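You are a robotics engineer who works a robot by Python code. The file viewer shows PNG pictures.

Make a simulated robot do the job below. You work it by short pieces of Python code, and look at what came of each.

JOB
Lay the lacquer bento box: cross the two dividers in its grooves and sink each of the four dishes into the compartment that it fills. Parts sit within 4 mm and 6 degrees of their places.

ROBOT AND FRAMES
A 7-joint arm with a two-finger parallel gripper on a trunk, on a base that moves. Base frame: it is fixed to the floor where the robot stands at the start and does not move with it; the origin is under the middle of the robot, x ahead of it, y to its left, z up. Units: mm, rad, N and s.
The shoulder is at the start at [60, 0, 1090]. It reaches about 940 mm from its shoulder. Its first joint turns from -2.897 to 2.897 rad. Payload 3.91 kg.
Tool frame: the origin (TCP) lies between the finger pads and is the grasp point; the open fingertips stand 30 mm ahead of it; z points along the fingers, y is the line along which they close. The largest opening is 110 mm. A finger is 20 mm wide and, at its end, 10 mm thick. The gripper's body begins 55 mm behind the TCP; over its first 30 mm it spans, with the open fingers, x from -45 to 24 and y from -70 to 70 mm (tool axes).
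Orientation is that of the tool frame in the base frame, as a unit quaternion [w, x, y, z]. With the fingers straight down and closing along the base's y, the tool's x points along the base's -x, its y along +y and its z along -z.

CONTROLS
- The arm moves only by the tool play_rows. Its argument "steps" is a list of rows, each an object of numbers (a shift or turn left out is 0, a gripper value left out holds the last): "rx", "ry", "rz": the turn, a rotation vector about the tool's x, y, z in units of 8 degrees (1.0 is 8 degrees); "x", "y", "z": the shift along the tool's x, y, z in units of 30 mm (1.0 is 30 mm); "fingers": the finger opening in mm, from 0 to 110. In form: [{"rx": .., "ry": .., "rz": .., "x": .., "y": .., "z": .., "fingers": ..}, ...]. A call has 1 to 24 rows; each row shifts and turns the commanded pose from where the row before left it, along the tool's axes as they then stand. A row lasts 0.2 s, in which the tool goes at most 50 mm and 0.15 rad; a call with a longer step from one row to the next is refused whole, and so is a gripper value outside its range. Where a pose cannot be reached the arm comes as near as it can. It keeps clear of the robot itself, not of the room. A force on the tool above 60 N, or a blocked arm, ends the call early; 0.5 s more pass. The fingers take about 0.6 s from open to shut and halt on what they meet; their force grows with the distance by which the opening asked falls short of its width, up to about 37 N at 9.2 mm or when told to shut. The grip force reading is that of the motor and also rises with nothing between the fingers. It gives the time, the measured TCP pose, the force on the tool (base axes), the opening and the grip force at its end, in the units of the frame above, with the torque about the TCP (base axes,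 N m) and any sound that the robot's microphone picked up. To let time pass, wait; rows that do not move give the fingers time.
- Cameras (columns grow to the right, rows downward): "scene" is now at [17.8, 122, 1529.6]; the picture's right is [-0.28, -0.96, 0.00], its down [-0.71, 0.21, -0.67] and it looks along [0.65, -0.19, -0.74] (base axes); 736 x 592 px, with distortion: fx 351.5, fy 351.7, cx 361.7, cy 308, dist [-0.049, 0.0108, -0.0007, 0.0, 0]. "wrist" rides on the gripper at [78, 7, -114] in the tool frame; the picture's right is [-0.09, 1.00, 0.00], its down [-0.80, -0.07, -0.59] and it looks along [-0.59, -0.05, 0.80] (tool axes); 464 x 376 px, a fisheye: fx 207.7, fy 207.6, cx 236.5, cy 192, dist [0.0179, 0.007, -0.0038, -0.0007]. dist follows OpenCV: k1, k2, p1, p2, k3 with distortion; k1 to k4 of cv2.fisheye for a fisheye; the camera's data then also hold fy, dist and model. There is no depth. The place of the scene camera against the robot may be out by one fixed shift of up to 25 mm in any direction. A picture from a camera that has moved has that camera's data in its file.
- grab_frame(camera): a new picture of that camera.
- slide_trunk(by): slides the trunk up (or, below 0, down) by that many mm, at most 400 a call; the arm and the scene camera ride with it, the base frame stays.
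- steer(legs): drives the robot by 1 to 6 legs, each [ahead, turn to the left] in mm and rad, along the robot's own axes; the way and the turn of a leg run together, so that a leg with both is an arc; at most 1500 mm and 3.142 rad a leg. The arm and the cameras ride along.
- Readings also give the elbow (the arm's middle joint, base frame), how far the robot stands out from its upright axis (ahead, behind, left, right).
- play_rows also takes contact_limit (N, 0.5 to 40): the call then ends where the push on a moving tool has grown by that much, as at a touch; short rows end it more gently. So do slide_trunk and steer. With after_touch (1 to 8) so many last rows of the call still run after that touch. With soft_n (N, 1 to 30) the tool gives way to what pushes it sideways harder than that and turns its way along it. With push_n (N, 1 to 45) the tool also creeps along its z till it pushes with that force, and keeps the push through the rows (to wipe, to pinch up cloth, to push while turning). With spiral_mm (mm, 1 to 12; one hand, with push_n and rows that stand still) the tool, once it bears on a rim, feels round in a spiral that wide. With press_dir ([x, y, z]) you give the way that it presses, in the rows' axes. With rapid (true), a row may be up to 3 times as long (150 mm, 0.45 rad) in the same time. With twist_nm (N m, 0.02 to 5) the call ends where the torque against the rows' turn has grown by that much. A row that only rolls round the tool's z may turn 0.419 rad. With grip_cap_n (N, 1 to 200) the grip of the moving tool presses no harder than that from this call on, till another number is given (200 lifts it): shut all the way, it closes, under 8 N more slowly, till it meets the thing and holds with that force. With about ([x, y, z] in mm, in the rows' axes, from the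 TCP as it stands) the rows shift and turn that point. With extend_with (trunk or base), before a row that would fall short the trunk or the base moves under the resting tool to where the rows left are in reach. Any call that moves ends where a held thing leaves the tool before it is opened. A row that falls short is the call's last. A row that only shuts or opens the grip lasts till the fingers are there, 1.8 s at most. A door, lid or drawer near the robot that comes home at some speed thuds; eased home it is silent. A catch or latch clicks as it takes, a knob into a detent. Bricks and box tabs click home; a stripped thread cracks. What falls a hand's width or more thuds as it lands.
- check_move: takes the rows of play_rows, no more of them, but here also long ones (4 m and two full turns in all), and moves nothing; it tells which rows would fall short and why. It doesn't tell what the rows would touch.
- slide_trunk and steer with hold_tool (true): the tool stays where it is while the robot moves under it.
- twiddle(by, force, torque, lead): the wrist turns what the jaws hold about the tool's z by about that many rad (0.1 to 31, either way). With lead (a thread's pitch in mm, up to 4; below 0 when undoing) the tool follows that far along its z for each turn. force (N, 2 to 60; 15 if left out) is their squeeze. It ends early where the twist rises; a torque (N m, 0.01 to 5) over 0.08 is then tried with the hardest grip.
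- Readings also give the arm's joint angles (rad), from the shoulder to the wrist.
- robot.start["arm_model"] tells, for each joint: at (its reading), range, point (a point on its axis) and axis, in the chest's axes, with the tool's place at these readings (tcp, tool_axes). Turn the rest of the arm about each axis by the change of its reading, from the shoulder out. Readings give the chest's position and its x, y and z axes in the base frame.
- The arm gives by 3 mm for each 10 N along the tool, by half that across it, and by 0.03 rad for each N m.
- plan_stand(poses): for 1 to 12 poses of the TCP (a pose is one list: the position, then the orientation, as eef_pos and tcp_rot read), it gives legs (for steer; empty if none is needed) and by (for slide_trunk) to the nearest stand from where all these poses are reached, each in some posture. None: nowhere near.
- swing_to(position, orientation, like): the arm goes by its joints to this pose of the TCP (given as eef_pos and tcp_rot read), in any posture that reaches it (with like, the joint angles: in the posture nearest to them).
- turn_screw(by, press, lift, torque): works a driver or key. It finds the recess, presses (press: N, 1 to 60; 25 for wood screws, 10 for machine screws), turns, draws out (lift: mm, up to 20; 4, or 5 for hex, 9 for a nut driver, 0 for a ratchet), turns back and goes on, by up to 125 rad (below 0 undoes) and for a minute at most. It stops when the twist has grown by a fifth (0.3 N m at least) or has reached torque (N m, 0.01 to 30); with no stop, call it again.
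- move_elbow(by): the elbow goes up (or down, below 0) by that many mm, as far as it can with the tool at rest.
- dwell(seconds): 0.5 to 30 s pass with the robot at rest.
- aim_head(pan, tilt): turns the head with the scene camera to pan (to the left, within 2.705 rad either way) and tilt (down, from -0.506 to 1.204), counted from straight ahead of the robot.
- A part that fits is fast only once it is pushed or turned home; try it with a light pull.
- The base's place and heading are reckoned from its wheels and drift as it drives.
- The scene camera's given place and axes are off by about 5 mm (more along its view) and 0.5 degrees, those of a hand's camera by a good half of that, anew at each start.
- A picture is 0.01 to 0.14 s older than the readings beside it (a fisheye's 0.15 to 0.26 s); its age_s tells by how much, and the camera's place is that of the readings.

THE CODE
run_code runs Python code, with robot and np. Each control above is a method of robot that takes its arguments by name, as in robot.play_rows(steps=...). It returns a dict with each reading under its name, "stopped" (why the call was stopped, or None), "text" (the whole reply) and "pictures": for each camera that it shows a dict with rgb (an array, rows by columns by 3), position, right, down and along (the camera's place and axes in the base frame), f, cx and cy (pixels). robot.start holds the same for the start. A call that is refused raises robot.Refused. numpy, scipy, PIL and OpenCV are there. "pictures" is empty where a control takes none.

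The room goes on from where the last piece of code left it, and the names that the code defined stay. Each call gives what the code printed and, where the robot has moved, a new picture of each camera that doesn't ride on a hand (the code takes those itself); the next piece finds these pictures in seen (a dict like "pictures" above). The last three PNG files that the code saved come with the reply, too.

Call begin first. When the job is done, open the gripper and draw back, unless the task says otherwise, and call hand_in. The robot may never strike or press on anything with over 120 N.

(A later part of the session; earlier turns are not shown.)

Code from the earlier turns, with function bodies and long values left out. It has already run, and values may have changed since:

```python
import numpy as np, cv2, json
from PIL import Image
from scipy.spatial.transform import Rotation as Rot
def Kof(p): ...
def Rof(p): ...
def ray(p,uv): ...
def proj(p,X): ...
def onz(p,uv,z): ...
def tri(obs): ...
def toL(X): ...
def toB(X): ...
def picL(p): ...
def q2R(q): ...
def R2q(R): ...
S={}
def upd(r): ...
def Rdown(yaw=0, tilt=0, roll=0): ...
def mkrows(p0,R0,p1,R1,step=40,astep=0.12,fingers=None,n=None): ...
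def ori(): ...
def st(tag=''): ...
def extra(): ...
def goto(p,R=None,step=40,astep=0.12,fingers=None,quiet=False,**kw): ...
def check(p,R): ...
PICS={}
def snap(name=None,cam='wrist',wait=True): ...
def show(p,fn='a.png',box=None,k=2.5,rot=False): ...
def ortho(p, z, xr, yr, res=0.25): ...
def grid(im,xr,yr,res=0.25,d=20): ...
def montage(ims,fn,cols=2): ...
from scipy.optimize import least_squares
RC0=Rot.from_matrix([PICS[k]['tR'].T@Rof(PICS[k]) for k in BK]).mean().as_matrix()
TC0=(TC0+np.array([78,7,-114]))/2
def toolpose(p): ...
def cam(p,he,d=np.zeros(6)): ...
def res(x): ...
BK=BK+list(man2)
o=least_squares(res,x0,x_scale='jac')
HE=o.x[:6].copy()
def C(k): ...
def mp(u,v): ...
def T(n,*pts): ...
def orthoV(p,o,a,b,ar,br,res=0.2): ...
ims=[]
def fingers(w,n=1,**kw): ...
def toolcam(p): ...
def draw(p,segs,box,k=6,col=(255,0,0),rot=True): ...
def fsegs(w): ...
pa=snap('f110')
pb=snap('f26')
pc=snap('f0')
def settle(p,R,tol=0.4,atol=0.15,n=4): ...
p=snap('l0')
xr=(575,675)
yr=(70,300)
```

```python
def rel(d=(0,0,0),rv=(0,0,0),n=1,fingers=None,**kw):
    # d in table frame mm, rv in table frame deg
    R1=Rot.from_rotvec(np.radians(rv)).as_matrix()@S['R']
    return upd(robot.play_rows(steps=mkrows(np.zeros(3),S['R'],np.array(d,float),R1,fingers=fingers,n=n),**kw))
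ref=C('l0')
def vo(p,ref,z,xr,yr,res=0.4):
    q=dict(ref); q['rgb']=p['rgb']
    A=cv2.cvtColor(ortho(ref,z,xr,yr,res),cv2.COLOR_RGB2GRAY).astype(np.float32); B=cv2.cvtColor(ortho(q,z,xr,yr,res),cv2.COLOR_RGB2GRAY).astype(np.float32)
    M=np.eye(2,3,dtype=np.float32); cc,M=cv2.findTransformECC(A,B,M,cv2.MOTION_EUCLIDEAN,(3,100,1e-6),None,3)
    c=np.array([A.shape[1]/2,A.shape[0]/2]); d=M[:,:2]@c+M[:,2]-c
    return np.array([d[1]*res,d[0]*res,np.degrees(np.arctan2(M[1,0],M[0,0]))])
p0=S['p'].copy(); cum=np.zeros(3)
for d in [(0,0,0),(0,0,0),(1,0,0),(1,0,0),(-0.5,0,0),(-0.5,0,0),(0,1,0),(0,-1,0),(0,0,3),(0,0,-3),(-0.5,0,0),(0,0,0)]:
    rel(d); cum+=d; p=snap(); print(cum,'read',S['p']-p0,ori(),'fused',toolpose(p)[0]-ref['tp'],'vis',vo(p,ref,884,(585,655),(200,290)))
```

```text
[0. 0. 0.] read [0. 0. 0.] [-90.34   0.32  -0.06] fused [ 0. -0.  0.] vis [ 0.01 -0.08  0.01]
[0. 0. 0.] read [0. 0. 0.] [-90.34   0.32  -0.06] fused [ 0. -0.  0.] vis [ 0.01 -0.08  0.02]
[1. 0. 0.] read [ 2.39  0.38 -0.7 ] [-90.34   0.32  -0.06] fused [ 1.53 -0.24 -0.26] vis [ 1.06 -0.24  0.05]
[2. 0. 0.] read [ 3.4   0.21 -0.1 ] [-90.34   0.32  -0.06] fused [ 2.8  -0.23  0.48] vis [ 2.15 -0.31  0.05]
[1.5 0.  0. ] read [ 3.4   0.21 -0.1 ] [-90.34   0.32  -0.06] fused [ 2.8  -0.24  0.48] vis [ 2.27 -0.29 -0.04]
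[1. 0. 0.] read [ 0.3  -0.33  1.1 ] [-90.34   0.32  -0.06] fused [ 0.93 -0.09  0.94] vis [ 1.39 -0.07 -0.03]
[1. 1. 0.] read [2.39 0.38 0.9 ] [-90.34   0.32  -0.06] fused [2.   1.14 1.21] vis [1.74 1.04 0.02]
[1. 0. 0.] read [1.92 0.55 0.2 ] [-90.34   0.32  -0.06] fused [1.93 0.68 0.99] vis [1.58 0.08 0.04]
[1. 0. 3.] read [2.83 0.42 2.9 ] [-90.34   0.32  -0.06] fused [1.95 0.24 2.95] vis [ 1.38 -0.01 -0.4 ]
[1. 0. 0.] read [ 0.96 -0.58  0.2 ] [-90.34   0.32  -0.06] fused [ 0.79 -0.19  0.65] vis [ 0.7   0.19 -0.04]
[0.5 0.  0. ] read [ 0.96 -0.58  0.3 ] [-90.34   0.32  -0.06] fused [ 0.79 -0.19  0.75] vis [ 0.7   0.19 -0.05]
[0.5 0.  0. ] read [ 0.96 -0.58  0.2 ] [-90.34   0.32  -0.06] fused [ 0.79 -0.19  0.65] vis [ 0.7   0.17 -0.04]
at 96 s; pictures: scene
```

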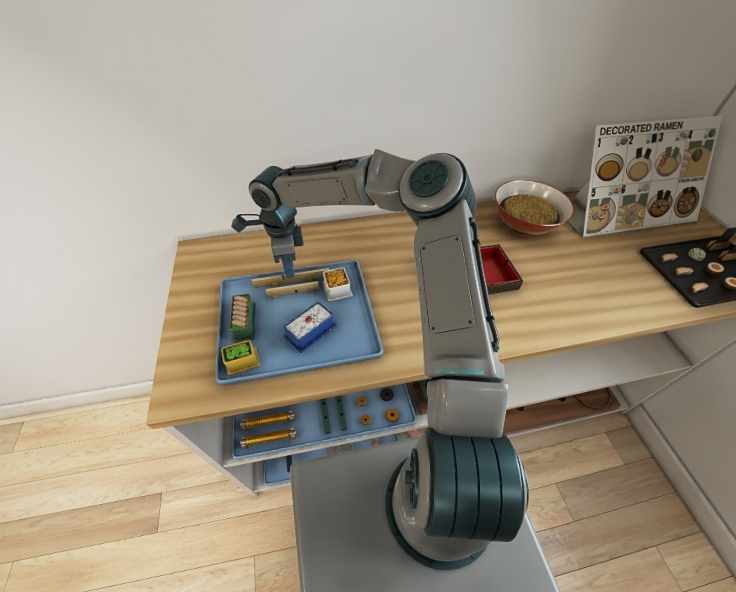

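```python
def tv(p,z,xr,yr,res=0.2,d=10):
    # top view in the tool's frame on the plane tool-z = z ; up = -x tool, left = +y tool
    q=toolcam(p); xs=np.arange(xr[0],xr[1],res); ys=np.arange(yr[1],yr[0],-res)
    X,Y=np.meshgrid(xs,ys,indexing='ij'); uv=proj(q,np.c_[X.ravel(),Y.ravel(),np.full(X.size,z)]).astype(np.float32)
    im=cv2.remap(p['rgb'],uv[:,0].reshape(X.shape),uv[:,1].reshape(X.shape),cv2.INTER_CUBIC)
    if d:
      for x in np.arange(np.ceil(xr[0]/d)*d,xr[1],d):
        v=int(round((x-xr[0])/res)); cv2.line(im,(0,v),(10,v),(255,255,255),1); cv2.putText(im,str(int(x)),(12,v+4),0,0.4,(255,255,255),1)
      for y in np.arange(np.ceil(yr[0]/d)*d,yr[1],d):
        u=int(round((yr[1]-y)/res)); cv2.line(im,(u,0),(u,10),(255,255,255),1); cv2.putText(im,str(int(y)),(u-8,22),0,0.4,(255,255,255),1)
    return im
rel((-0.5,-0.5,-28),n=3,contact_limit=5); st(); extra()
pa=snap('l1')
fingers(0,grip_cap_n=30); st(); extra()
pb=snap('l2'); st()
montage([tv(pa,12,(-50,115),(-45,45)),tv(pb,12,(-50,115),(-45,45))],'a.png')
```

```text
p [638.92 184.99 896.7 ] ypr [-90.34   0.25   0.04] F [ 0.73 -0.06 -0.5 ] T [-0.01 -0.01 -0.01] w 25.9 gf 0.1 stop None t 97.1
   >> joints allow a turn about the tool's z of: [0.349, -5.585]
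 p [638.7  184.96 896.7 ] ypr [-90.28   0.23  -0.54] F [-0.1  -0.82  0.8 ] T [0.09 0.02 0.04] w 4.7 gf 37.5 stop None t 98.6
   >> mean force: [-0.12, -0.11, 0.22]
   >> joints allow a turn about the tool's z of: [0.349, -5.585]
 p [638.7  184.96 896.7 ] ypr [-90.28   0.23  -0.54] F [ 0.42  0.27 -0.4 ] T [ 0.04 -0.    0.04] w 4.7 gf 36.8 stop None t 99.2
at 99 s; pictures: scene, a.png
```

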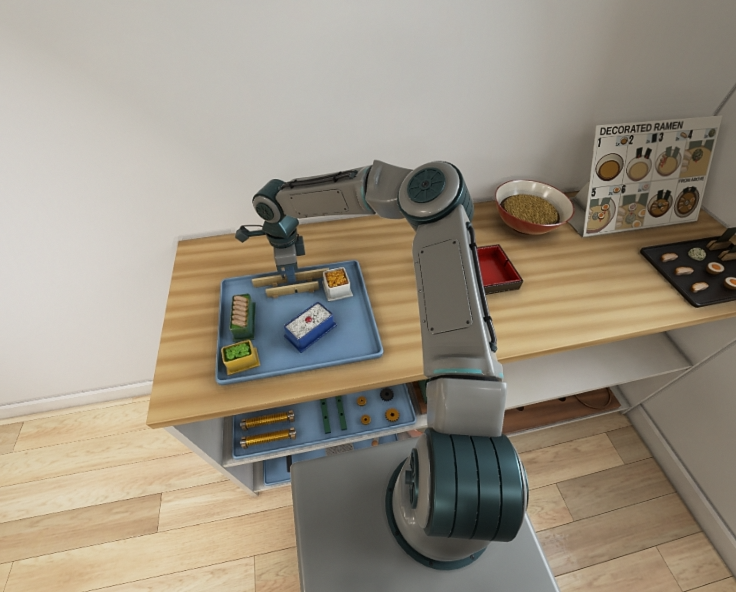

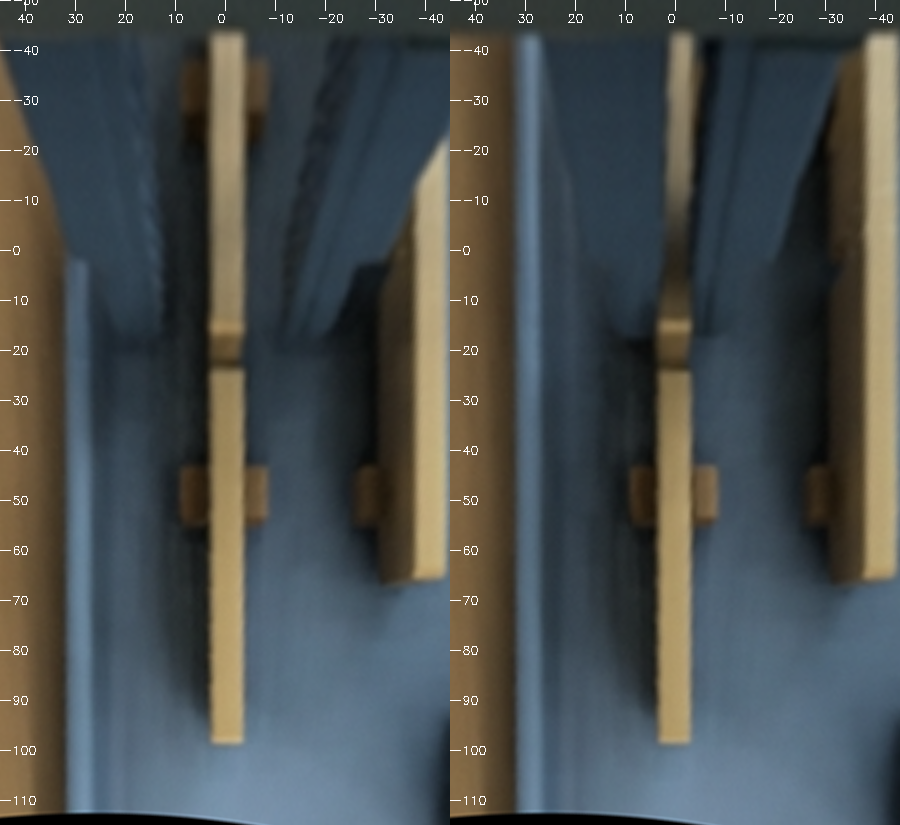

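```python
rel((0,0,15),n=2,contact_limit=8); st(); extra()
rel((0,0,85),n=3); st(); extra()
pa=snap('l3')
goto([600,0,1000],Rdown(0))
goto([575.6,-283.2,980],Rdown(89.7))
pb=snap('l4'); print(S['r']['joint angles'])
montage([tv(pa,12,(-50,115),(-45,45)),tv(pb,12,(-50,115),(-45,45))],'a.png'); show(pb,'b.png',rot=True,k=2)
```

```text
p [638.26 184.38 911.7 ] ypr [-90.28   0.23  -0.54] F [-0.01 -0.32  0.9 ] T [ 0.    0.   -0.01] w 4.7 gf 36.8 stop None t 100.2
   >> joints allow a turn about the tool's z of: [0.349, -5.585]
 p [639.71 183.4  995.5 ] ypr [-90.28   0.07  -0.51] F [ 0.02 -1.08  0.3 ] T [ 0.01 -0.01 -0.01] w 4.7 gf 37.1 stop None t 101.2
   >> joints allow a turn about the tool's z of: [0.524, -5.585]
goto p [ 601.47    0.78 1003.  ] ypr [0.29 0.25 0.07] F [ 0.74  0.25 -0.4 ] T [ 0.   -0.02 -0.05] w 4.7 gf 37.0 stop None t 104.9
   >> joints allow a turn about the tool's z of: [2.618, -3.84]
goto p [ 573.44 -283.39  975.9 ] ypr [89.56  0.09  0.07] F [-0.29 -0.21  0.6 ] T [-0.05 -0.04  0.01] w 4.7 gf 37.3 stop None t 108.2
   >> joints allow a turn about the tool's z of: [4.712, -1.571]
[-1.936, -1.222, -1.745, 1.477, -1.206, 1.442, -1.346]
at 109 s; pictures: scene, a.png, b.png
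```

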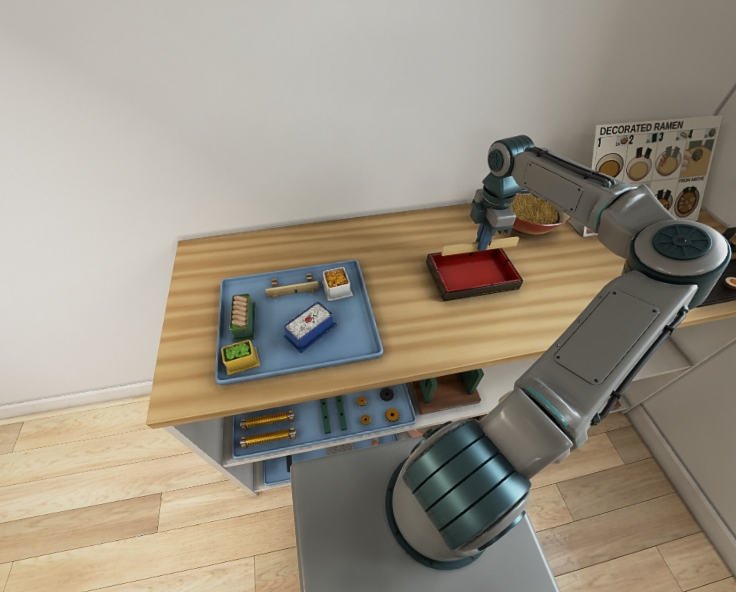

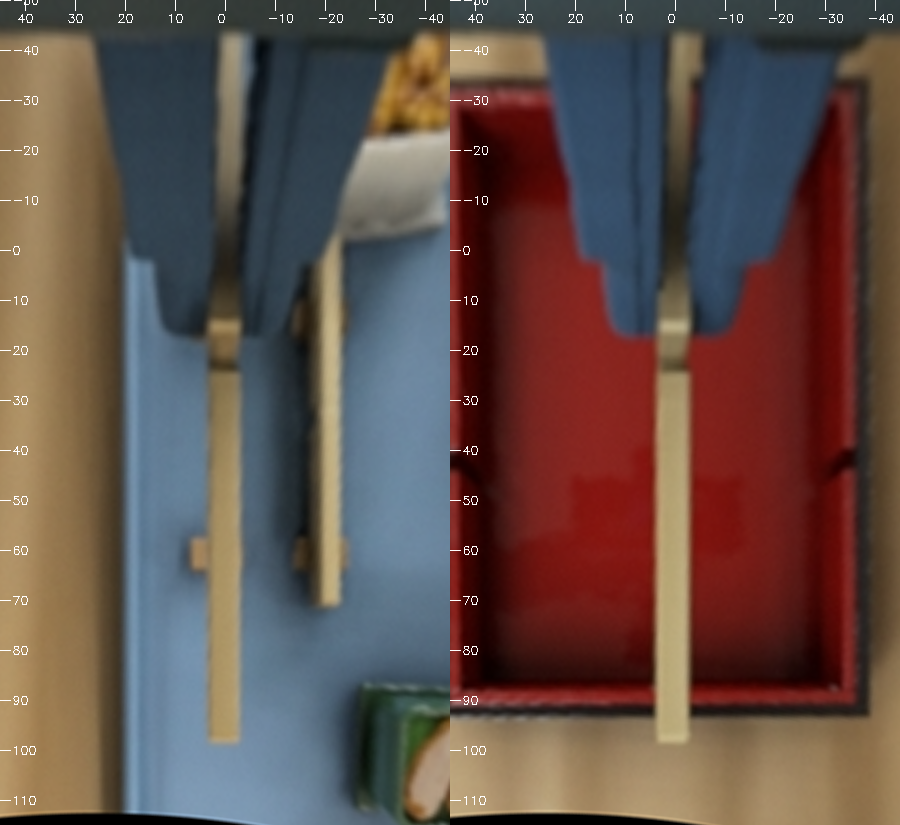

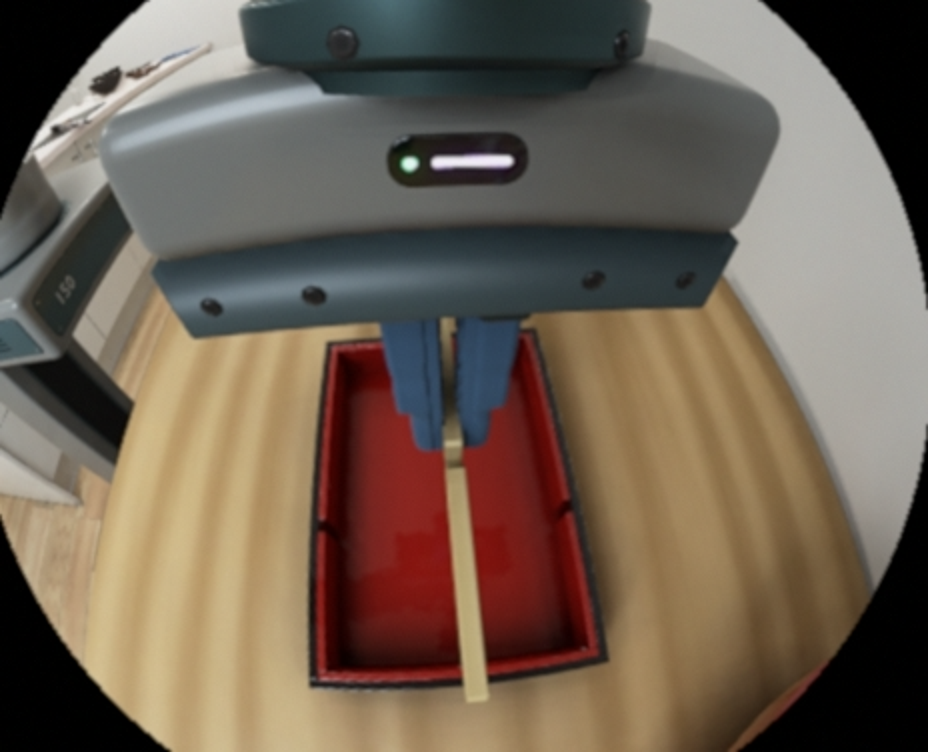

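```python
from scipy.ndimage import map_coordinates, gaussian_filter1d
def lin(rgb): return (rgb.astype(np.float32)/255)**2.2
def vismask(p,extra_segs=None):
    # pixels that show the room (not hand, not the black corners)
    m=np.ones(p['rgb'].shape[:2],np.uint8); yy,xx=np.mgrid[:376,:464]
    m[np.hypot(xx-236.5,yy-192)>228]=0
    m[yy>206+ (372-xx)*0.0+6*(xx<330)+4*(xx<260)]=0
    m[:2]=0
    q=toolcam(p); w=p['w']
    for g in(-1,1):
        for (z0,z1,t) in((-50,0,17),(0,31,11)):
            pts=np.array([[x,g*(w/2+y),z] for x in(-11,11) for y in(-1,t) for z in np.linspace(z0,z1,4)])
            cv2.fillConvexPoly(m,cv2.convexHull(np.round(proj(q,pts)).astype(np.int32)),0)
    for pts in (extra_segs or []):
        cv2.fillConvexPoly(m,cv2.convexHull(np.round(proj(q,pts)).astype(np.int32)),0)
    return cv2.erode(m,np.ones((3,3),np.uint8))
def findedge(c,img,mask,P,nrm,h,pol,minc=0.0,along=None):
    s=np.arange(-h,h+1e-6,0.1); pr=0
    offs=[0] if along is None else [-0.7,0,0.7]
    for o_ in offs:
        uv=proj(c,P+s[:,None]*nrm+(0 if along is None else o_*along))
        if uv.min()<1 or uv[:,0].max()>462 or uv[:,1].max()>374: return None
        if mask[np.round(uv[:,1]).astype(int),np.round(uv[:,0]).astype(int)].min()==0: return None
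        pr=pr+map_coordinates(img,[uv[:,1],uv[:,0]],order=1)/len(offs)
    g=gaussian_filter1d(pr,4,order=1,mode='nearest')*pol; i=np.argmax(g)
    if i<4 or i>len(s)-5 or g[i]<=minc: return None
    lo=i;hi=i
    while lo>0 and g[lo-1]>0.5*g[i]: lo-=1
    while hi<len(s)-1 and g[hi+1]>0.5*g[i]: hi+=1
    wgt=g[lo:hi+1]-0.5*g[i]; return (s[lo:hi+1]*wgt).sum()/wgt.sum()
def bframe(b):
    a=b[3]; return np.array(b[:3],float),np.array([np.cos(a),np.sin(a),0]),np.array([-np.sin(a),np.cos(a),0])
def boxedges(c,b,dims,mask,h=2.5):
    # dims: hx_out,hy_out,hx_in,hy_in (black rim outer / inner)
    o_,ex,ey=bframe(b); img=lin(c['rgb'])[...,0]**0.7; out=[]
    for ax,(n_,t_) in enumerate(((ex,ey),(ey,ex))):
        for sg in(-1,1):
            for ed in(0,1):
                hl=dims[2+1-ax]-6
                if ed==0 and (c['position']-o_)@n_*sg>dims[ax]-2: continue
                for t in np.arange(-hl,hl,3.):
                    if ed==1 and abs(t-(-20.2 if ax==0 else 6.8))<7: continue
                    P=o_+n_*sg*dims[ax+2*ed]+t_*t
                    e=findedge(c,img,mask,P,n_*sg,h,1 if ed==0 else -1,0.002,t_)
                    if e is not None: out.append((ax,sg,ed,*proj(c,P+e*n_*sg)[0]))
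    return np.array(out)
def boxres(c,b,dims,E):
    o_,ex,ey=bframe(b); P=onz(c,E[:,3:5],b[2])-o_
    ax=E[:,0].astype(int); d=np.where(ax==0,P@ex,P@ey)*E[:,1]
    return d-np.array(dims)[ax+2*E[:,2].astype(int)]
b0=np.array([568.7,-283.15,883.7,np.radians(-0.27)]); dims0=np.array([70.8,104.2,67,100.4])
Dv=o.x[30:].reshape(-1,6)
EE={k:boxedges(cam(PICS[k],HE,Dv[i]),b0,dims0,vismask(PICS[k])) for i,k in enumerate(BK)}
print({k:len(v) for k,v in EE.items()})
def res2(x):
    he=x[:6]; b=x[6:10]; dims=x[10:14]; D=x[14:].reshape(-1,6)
    r=[boxres(cam(PICS[k],he,D[i]),b,dims,EE[k]) for i,k in enumerate(BK)]; r=np.concatenate(r)
    r=np.sign(r)*np.sqrt(np.log1p((r/0.25)**2))/3
    return np.r_[r,he[:3]/3,he[3:]/0.006,(D[:,:3]/0.5).ravel(),(D[:,3:]/0.0025).ravel()]
o2=least_squares(res2,np.r_[HE,b0,dims0,Dv.ravel()],x_scale='jac',max_nfev=60)
x=o2.x; print(o2.cost,x[:3],np.degrees(x[3:6]),x[6:9],np.degrees(x[9]),x[10:14]); D2=x[14:].reshape(-1,6); print(np.c_[D2[:,:3],np.degrees(D2[:,3:])])
for i,k in enumerate(BK): print(k,np.median(np.abs(boxres(cam(PICS[k],x[:6],D2[i]),x[6:10],x[10:14],EE[k]))))
```

```text
{'b0': 398, 'b1': 370, 'b2': 379, 'b3': 325, 'b4': 375, 'b5': 370, 'b6': 308, 'b7': 318, 'b8': 369, 'b9': 368}
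99.01608078992983 [-1.7  -1.65 -2.09] [ 0.11  0.12 -0.29] [ 568.83 -282.98  883.69] -0.08044745270048421 [ 71.18 104.37  66.34  99.61]
[[ 0.55  0.08 -0.59 -0.01 -0.09  0.  ]
 [ 0.09  0.05 -0.33  0.    0.01  0.03]
 [ 0.26 -0.22  0.14 -0.06  0.09 -0.01]
 [-0.38  0.36  0.62  0.02  0.04  0.05]
 [-0.23 -0.13 -0.15 -0.01  0.05  0.06]
 [ 0.4   0.4  -0.18  0.02 -0.04 -0.07]
 [-0.15 -0.05  0.08 -0.02  0.06  0.  ]
 [-0.77  0.09  0.38  0.02 -0.03  0.01]
 [ 0.25 -0.42 -0.14  0.01  0.    0.02]
 [-0.   -0.16  0.16 -0.07 -0.02 -0.04]]
b0 0.12630749844920075
b1 0.09381013794557447
b2 0.12810515802088673
b3 0.13051628098247647
b4 0.08045206225192203
b5 0.15713868806693654
b6 0.16245475675357568
b7 0.09703926765756421
b8 0.1326555243751386
b9 0.1066064250301153
at 109 s; pictures: none, as the robot has not moved
```

```python
def divedges(p,z=12,xs=np.arange(28,96,3.)):
    q=toolcam(p); img=lin(p['rgb'])[...,1]**0.7; m=np.ones(img.shape,np.uint8); out=[]
    for x_ in xs:
        for sg in(-1,1):
            n_=np.array([0,sg,0.]); P=np.array([x_,sg*3.2,z]); e=findedge(q,img,m,P,n_,2.2,-1,0.001,np.array([1.,0,0]))
            if e is not None: out.append((sg,*proj(q,P+e*n_)[0]))
    return np.array(out)
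DE=divedges(PICS['l4'])
def tcam(p,he):
    q=dict(p); Rc=Rot.from_rotvec(he[3:6]).as_matrix()@RC0; q['position']=TC0+he[:3]; q['right'],q['down'],q['along']=Rc.T; return q
P=onz(toolcam(PICS['l4']),DE[:,1:],12)
for sg in(-1,1): print(sg,np.polyfit(P[DE[:,0]==sg,0],P[DE[:,0]==sg,1],1)*[100,1])
def res3(x):
    P=onz(tcam(PICS['l4'],x[:6]),DE[:,1:],12)
    return np.r_[res2(x[:-1]),(P[:,1]-DE[:,0]*x[-1])/0.4]
o3=least_squares(res3,np.r_[o2.x,3.2],x_scale='jac',max_nfev=60)
x=o3.x; print(o3.cost,x[:3],np.degrees(x[3:6]),x[6:9],np.degrees(x[9]),x[10:14],x[-1]); D2=x[14:-1].reshape(-1,6)
HE=x[:6].copy(); BOX=x[6:10].copy(); DIMS=x[10:14].copy()
o_,ex,ey=bframe(BOX)
G={}
for n,c0,t_ in (('gB',o_+ex*64.8-ey*20.2,ey),('gF',o_-ex*64.8-ey*20.2,ey),('gL',o_+ey*98+ex*6.8,ex),('gR',o_-ey*98+ex*6.8,ex)):
    L_=[]
    for i,k in enumerate(BK):
        c=cam(PICS[k],HE,D2[i]); img=lin(c['rgb'])[...,0]**0.7; m=vismask(PICS[k])
        a=findedge(c,img,m,c0+t_*3,t_,3,1,0.002); b=findedge(c,img,m,c0-t_*3,-t_,3,1,0.002)
        if a is not None and b is not None: L_.append(((c0-o_)@t_+(a-b)/2,6+a+b))
    L_=np.array(L_); print(n,np.median(L_,axis=0),L_.T); G[n]=np.median(L_[:,0])
```

```text
-1 [ 0.24 -2.77]
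1 [0.17 3.7 ]
100.15827262710953 [-1.71 -2.2  -2.24] [ 0.06  0.13 -0.32] [ 568.85 -283.22  883.75] -0.05510058901340579 [ 71.2  104.41  66.36  99.64] 3.2064667676809764
gB [-20.29   7.17] [[-20.28 -20.3  -20.15 -20.08 -20.   -20.1  -20.69 -20.31 -20.41 -20.4 ]
 [  7.18   7.17   6.99   6.93   7.53   7.34   6.81   6.68   7.63   7.35]]
gF [-20.33   6.91] [[-20.16 -20.4  -20.27 -20.25 -20.46 -20.4  -20.65 -20.13 -20.38 -20.23]
 [  6.89   6.92   7.14   6.73   6.79   7.13   6.35   6.98   7.62   6.9 ]]
gL [6.93 6.99] [[6.9  6.85 6.99 7.07 7.22 6.93 7.04 6.88 6.64]
 [6.44 7.23 7.54 6.7  6.78 7.38 7.   6.99 6.8 ]]
gR [6.67 6.81] [[6.71 6.56 6.91 6.55 6.34 6.91 6.63 7.01]
 [7.35 7.4  6.65 6.87 6.7  6.48 6.75 7.33]]
at 109 s; pictures: none, as the robot has not moved
```

```python
def boxpts(xr,yr,zr): return np.array([[x,y,z] for x in np.linspace(*xr,5) for y in np.linspace(*yr,5) for z in zr],float)
HELD=[boxpts((-100,100),(-4,4),(11,38))]
def locate(p,held=None,b=None,verbose=True,extra_mask=None):
    b=BOX if b is None else b
    m=vismask(p,held); d=np.zeros(6)
    if extra_mask is not None: m=m*extra_mask
    for h in(3.5,2.2):
        E=boxedges(cam(p,HE,d),b,DIMS,m,h)
        def f(d):
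            r=boxres(cam(p,HE,d),b,DIMS,E); r=np.sign(r)*np.sqrt(np.log1p((r/0.3)**2))/2
            return np.r_[r,d[:2]/2.,d[2]/0.7,d[3:5]/0.003,d[5]/0.01]
        d=least_squares(f,d,x_scale=[1,1,1,.005,.005,.005]).x
    c=cam(p,HE,d); r=boxres(c,b,DIMS,E)
    if verbose: print('  locate n',len(E),[int(((E[:,0]==a)&(E[:,1]==s)).sum()) for a in(0,1) for s in(-1,1)],'med',round(np.median(np.abs(r)),2),'d',d[:3],np.degrees(d[3:]))
    return c
def inbox(c,pt=(0,0,0),b=None):
    o_,ex,ey=bframe(BOX if b is None else b); P=c['tp']+c['tR']@np.array(pt,float)-o_; return np.array([P@ex,P@ey,P[2]])
def err(c,p,R):
    return np.array(p)-c['tp'], np.degrees(Rot.from_matrix(R@c['tR'].T).as_rotvec())
def bp(u,v,z): 
    o_,ex,ey=bframe(BOX); P=o_+u*ex+v*ey; P[2]=z; return P
def bR(yaw): return Rdown(yaw+np.degrees(BOX[3]))
def servo(p,R,held,n=4,tol=0.3,atol=0.15,name=None):
    for i in range(n+1):
        pic=snap(name); c=locate(pic,held); d,rv=err(c,p,R); print('err',d,rv)
        if (np.abs(d[:2]).max()<tol and abs(d[2])<1 and abs(rv[2])<atol and np.abs(rv[:2]).max()<0.35) or i==n: break
        r=rel(d,rv)
        if r['stopped']: st(); break
    return c
Image.fromarray(tv(PICS['l4'],12,(0,110),(-20,20),0.125,5)).save('a.png')
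c=locate(PICS['l4'],HELD); d,rv=err(c,bp(6.8,0,940),bR(90)); print(d,rv)
rel(d,rv); 
c=servo(bp(6.8,0,927),bR(90),HELD,name='l5')
print(inbox(c,(98,0,37)),inbox(c,(-98,0,37)))
show(PICS['l5'],'b.png',rot=True,k=2)
```

```text
locate n 324 [122, 120, 70, 12] med 0.11 d [-0.34 -0.43 -0.32] [-0.09  0.04  0.08]
[  2.6    0.62 -36.52] [ 0.18 -0.04  0.31]
  locate n 302 [116, 114, 72, 0] med 0.09 d [ 0.8   0.22 -0.36] [-0.02  0.01  0.04]
err [ -0.74  -1.67 -13.48] [-0.3   0.03 -0.2 ]
  locate n 281 [107, 102, 72, 0] med 0.11 d [ 0.1  -1.35 -1.63] [-0.04  0.01 -0.05]
err [-0.04  0.96  0.11] [ 0.12 -0.01  0.35]
  locate n 283 [107, 104, 72, 0] med 0.1 d [-0.48 -0.58 -1.01] [-0.    0.02 -0.03]
err [ 0.75 -0.14  0.37] [ 0.16 -0.   -0.16]
  locate n 284 [108, 104, 72, 0] med 0.1 d [ 0.55 -0.72 -0.7 ] [-0.06  0.01 -0.04]
err [-0.31  0.48 -0.46] [-0.39  0.07 -0.15]
  locate n 283 [108, 103, 72, 0] med 0.1 d [-0.06 -1.01 -0.75] [0.02 0.01 0.04]
err [-0.4   0.14 -0.18] [ 0.2  -0.04  0.33]
[  6.61 -98.26   6.77] [ 7.73 97.73  6.1 ]
at 114 s; pictures: scene, a.png, b.png
```

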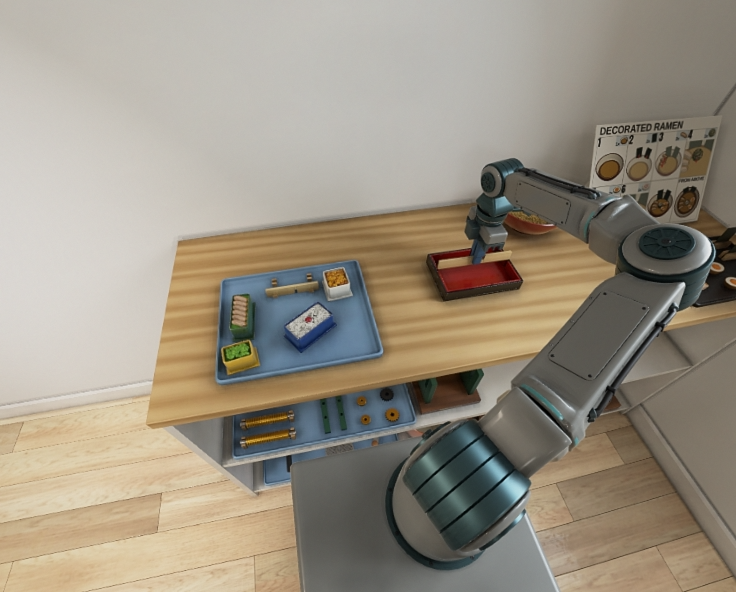

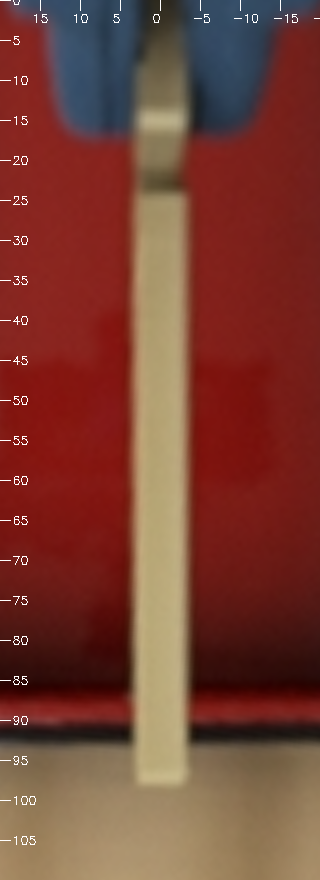

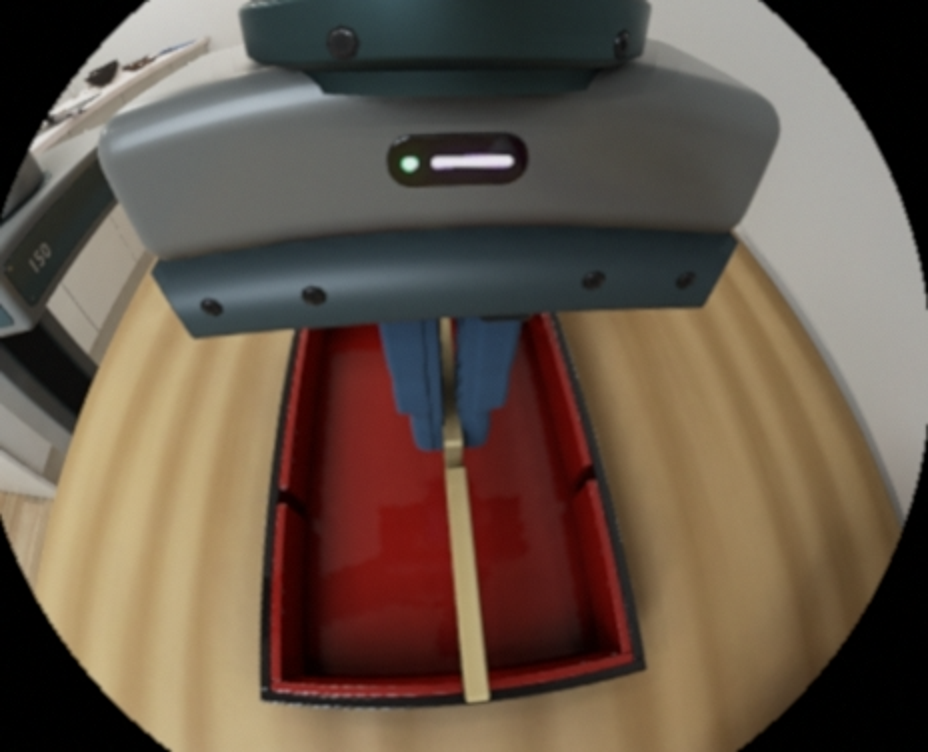

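```python
def servo2(p,R,held,L=98,n=6,tol=0.35,gain=0.65,name=None,tolv=0.6):
    for i in range(n+1):
        pic=snap(name); c=locate(pic,held,verbose=False); d,rv=err(c,p,R)
        dt=c['tR'].T@d; worst=abs(dt[1])+abs(np.radians(rv[2]))*L
        print('err',d,rv,'worst',round(worst,2))
        if (worst<tol and abs(dt[0])<tolv and abs(d[2])<1.2 and np.abs(rv[:2]).max()<0.45) or i==n: break
        dd=d*gain; dd[2]=d[2] if abs(d[2])>0.8 else 0
        rr=rv*gain; rr[:2]*=(np.abs(rv[:2])>0.25)
        r=rel(dd,rr)
        if r['stopped']: st(); break
    return c
c=servo2(bp(6.8,-0.2,924),bR(90),HELD,name='l5')
print(inbox(c,(98,0,37)),inbox(c,(-98,0,37))); st()
```

```text
err [-0.42 -0.03 -3.24] [ 0.19 -0.04  0.34] worst 1.01
err [ 0.52 -0.11 -0.04] [ 0.13 -0.05 -0.18] worst 0.83
err [ 0.5  -0.09 -0.03] [ 0.12 -0.05 -0.18] worst 0.81
err [-0.66  0.16  0.21] [ 0.18 -0.13  0.31] worst 1.19
err [0.29 0.07 0.36] [ 0.16 -0.15 -0.19] worst 0.62
err [0.28 0.06 0.34] [ 0.16 -0.15 -0.18] worst 0.6
err [ 0.28  0.15 -0.47] [ 0.15 -0.11  0.32] worst 0.82
[  5.91 -98.44   3.97] [ 6.99 97.56  3.47]
 p [ 574.72 -283.12  926.4 ] ypr [89.56  0.07 -0.09] F [ 0.5  -0.08 -1.2 ] T [-0.01  0.01  0.02] w 4.7 gf 37.3 stop None t 119.6
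at 120 s; pictures: scene
```

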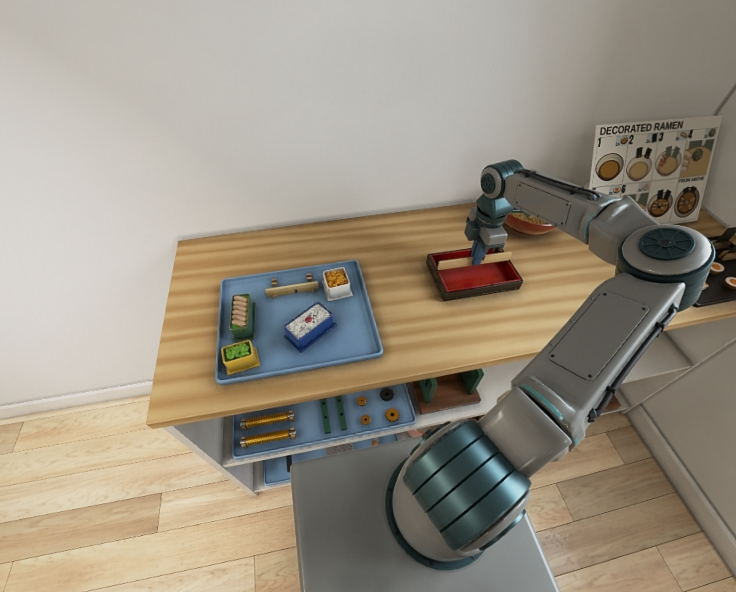

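```python
def look(p,R,held,L=98,name=None):
    pic=snap(name); c=locate(pic,held,verbose=False); d,rv=err(c,p,R); dt=c['tR'].T@d
    print('err',d,rv,'worst',round(abs(dt[1])+abs(np.radians(rv[2]))*L,2)); return c
tg=(bp(6.8,-0.2,924),bR(90))
rel((0.15,0.45,0),(0,0,0.25)); c=look(*tg,HELD)
print(inbox(c,(98,0,37)),inbox(c,(-98,0,37))); st()
```

```text
err [-0.08 -0.78 -0.36] [ 0.11 -0.15 -0.17] worst 0.37
[  7.07 -97.49   3.8 ] [ 6.48 98.51  3.42]
 p [ 576.01 -281.69  925.8 ] ypr [90.14  0.13 -0.19] F [ 0.55 -0.53 -0.8 ] T [-0.04 -0.    0.  ] w 4.7 gf 36.6 stop None t 120.7
at 121 s; pictures: scene
```

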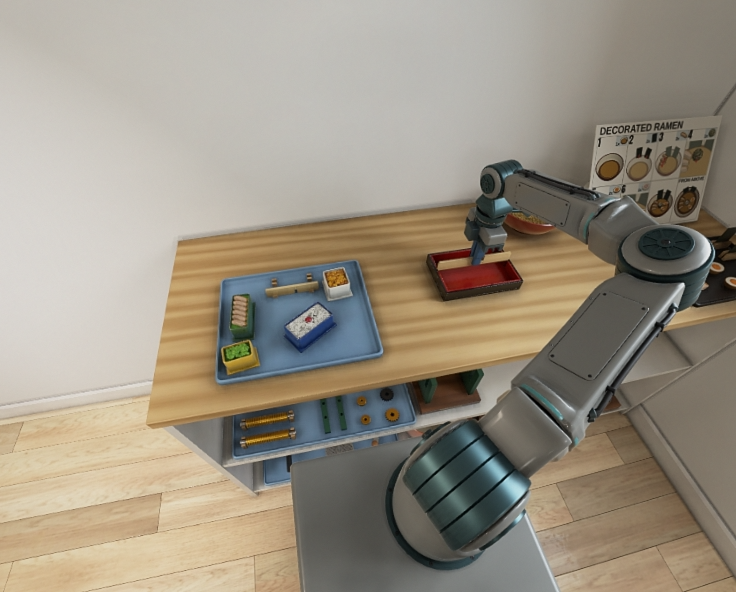

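```python
rel((0,0,-10),n=8,contact_limit=3); st(); extra()
c=look(*tg,HELD,name='l6'); print(inbox(c,(98,0,37)),inbox(c,(-98,0,37))); extra(); st()
show(PICS['l6'],'b.png',rot=True,k=2)
```

```text
p [ 575.99 -282.32  915.4 ] ypr [90.14  0.13 -0.19] F [ 0.5  -0.08 -0.1 ] T [-0.04  0.   -0.04] w 4.7 gf 37.4 stop None t 122.6
   >> joints allow a turn about the tool's z of: [4.538, -1.571]
err [-0.31 -0.2   9.46] [ 0.13 -0.1  -0.17] worst 0.61
[  7.32 -98.09  -5.98] [ 6.75 97.91 -6.43]
   >> mean force: [-0.11, 0.01, -0.26]
 p [ 575.99 -282.32  915.4 ] ypr [90.14  0.13 -0.19] F [-0.11 -0.28 -0.1 ] T [-0.    0.05  0.  ] w 4.7 gf 37.5 stop None t 123.1
at 123 s; pictures: scene, b.png
```

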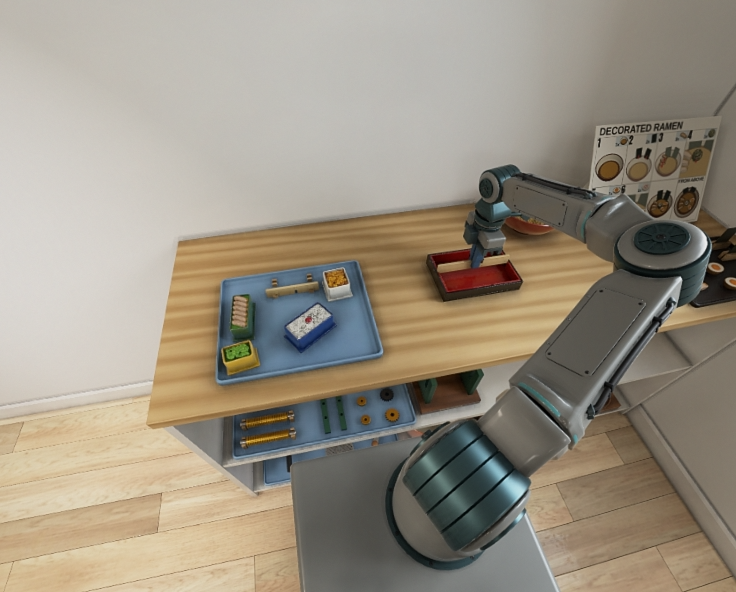

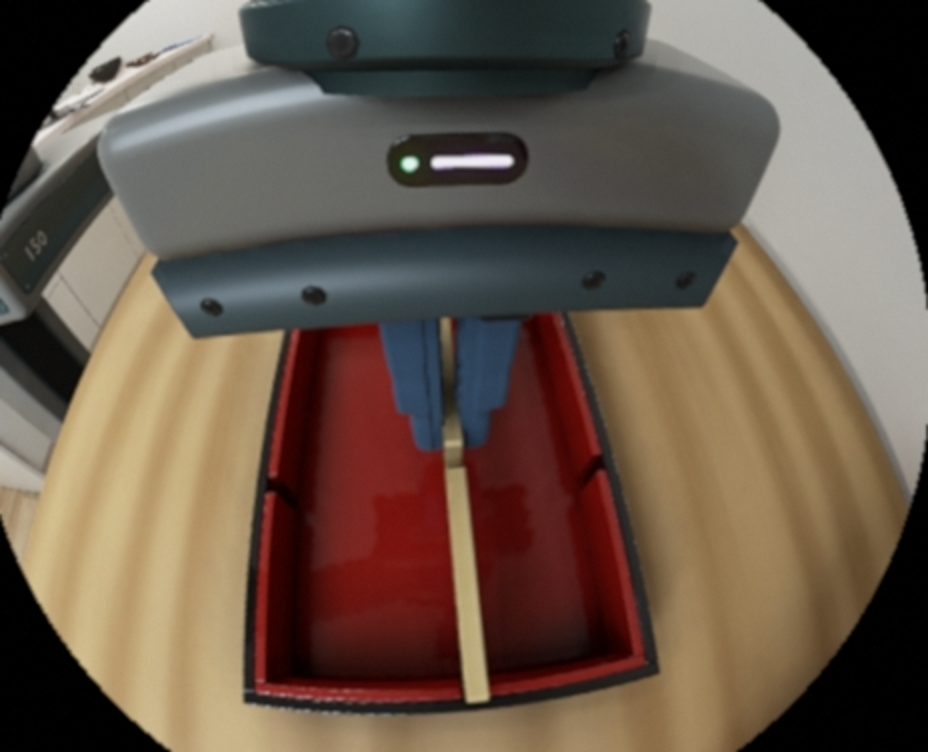

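```python
rel((0,0,-15),n=6,contact_limit=4); st(); extra()
if not S['r']['stopped']:
    rel((0,0,-12),n=16,contact_limit=4); st(); extra()
c=look(*tg,HELD,name='l7'); print(c['tp'],inbox(c,(98,0,37)),inbox(c,(-98,0,37))); extra(); st()
show(PICS['l7'],'b.png',rot=True,k=2)
Image.fromarray(tv(PICS['l7'],12,(-10,110),(-80,70),0.15,10)).save('a.png')
```

```text
p [ 576.66 -282.79  901.5 ] ypr [90.14  0.13 -0.19] F [-0.39 -0.17  0.9 ] T [-0.02  0.02 -0.04] w 4.7 gf 37.1 stop None t 124.7
   >> joints allow a turn about the tool's z of: [4.538, -1.571]
 p [ 575.97 -283.49  896.6 ] ypr [89.98  0.22 -0.12] F [ 0.48 -0.72  0.7 ] T [-0.04  0.03 -0.04] w 4.7 gf 37.3 stop stopped in row 10: the force on the tool changed by as much as was asked; the commanded pose now lies on the row's line, as far along as the tool got t 127.3
   >> joints allow a turn about the tool's z of: [4.538, -1.571]
   >> stopped in row 10: the force on the tool changed by as much as was asked; the commanded pose now lies on the row's line, as far along as the tool got
err [-0.46 -0.12 28.89] [ 0.19 -0.11 -0.11] worst 0.71
[ 576.11 -283.31  895.11] [  7.38 -98.2  -25.32] [  7.    97.8  -25.96]
   >> mean force: [-0.11, -0.26, 0.81]
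 p [ 575.94 -283.58  896.6 ] ypr [89.98  0.22 -0.12] F [-1.11  0.74  0.7 ] T [ 0.01 -0.   -0.02] w 4.7 gf 36.7 stop None t 127.8
at 128 s; pictures: scene, b.png, a.png
```

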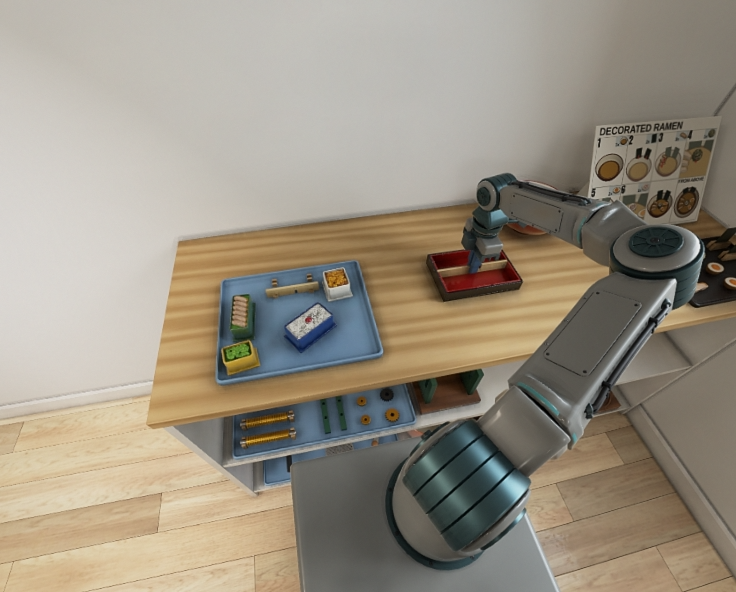

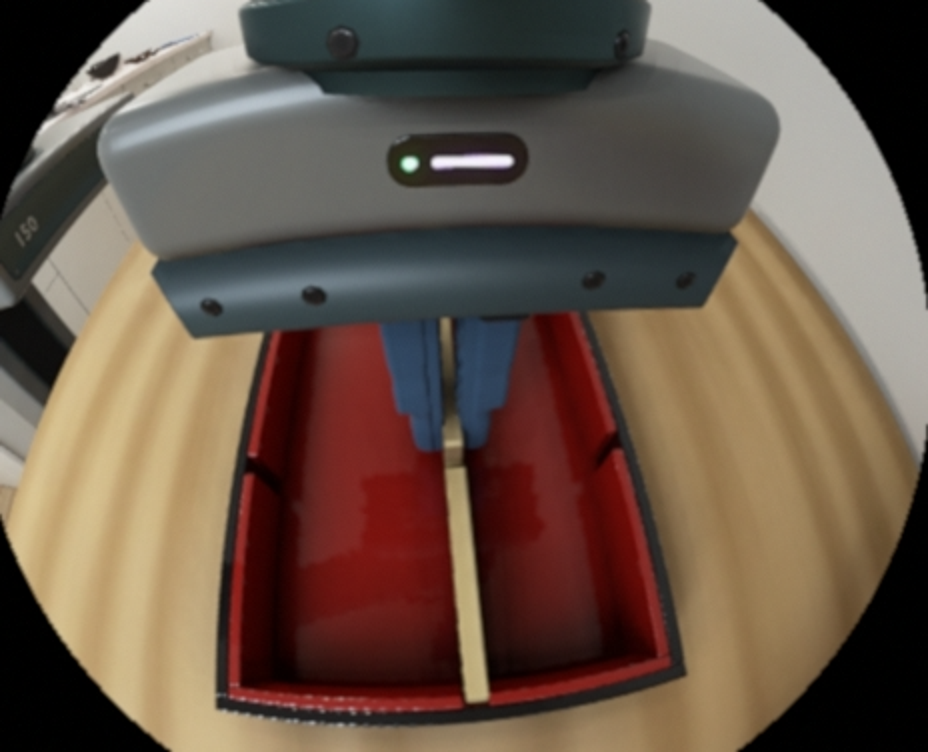

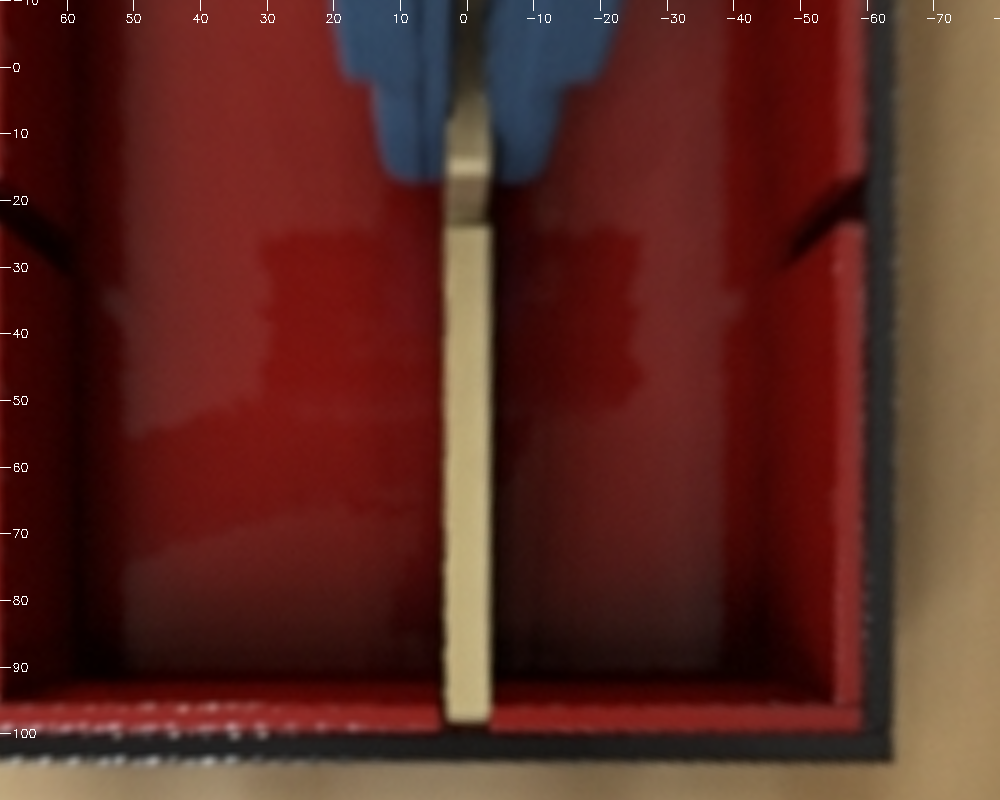

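```python
fingers(22); st(); extra()
rel((0,0,40),n=3); pic=snap('l8'); c=locate(pic,[boxpts((-100,100),(-5,5),(50,78))])
xr=(490,650);yr=(-400,-170)
Image.fromarray(grid(ortho(c,883.5,xr,yr,0.2),xr,yr,0.2,10)).save('a.png')
rel((0,0,60),n=2)
goto([590,-50,1000],Rdown(0),quiet=True)
goto([598.3,199,970],Rdown(-90),quiet=True)
goto([598.3,199,925],Rdown(-90),step=25)
pic=snap('s0'); z=toolpose(pic)[0][2]-884.3; print(toolpose(pic)[0])
Image.fromarray(tv(pic,z,(-75,100),(-50,50),0.2)).save('b.png')
```

```text
p [ 575.94 -283.58  896.5 ] ypr [89.98  0.22 -0.12] F [ 0.14 -0.48  0.  ] T [ 0.02 -0.03  0.01] w 21.8 gf 0.1 stop None t 128.3
   >> mean force: [-0.1, 0.02, 0.18]
   >> joints allow a turn about the tool's z of: [4.538, -1.571]
  locate n 281 [112, 91, 78, 0] med 0.1 d [-0.37 -0.91 -0.89] [0.02 0.02 0.07]
goto p [598.05 199.33 925.1 ] ypr [-89.86  -0.13   0.19] F [-0.65  0.25  0.4 ] T [-0.02  0.01 -0.01] w 21.8 gf 0.0 stop None t 137.9
   >> joints allow a turn about the tool's z of: [0.349, -5.585]
[598.47 197.84 924.32]
at 138 s; pictures: scene, a.png, b.png
```

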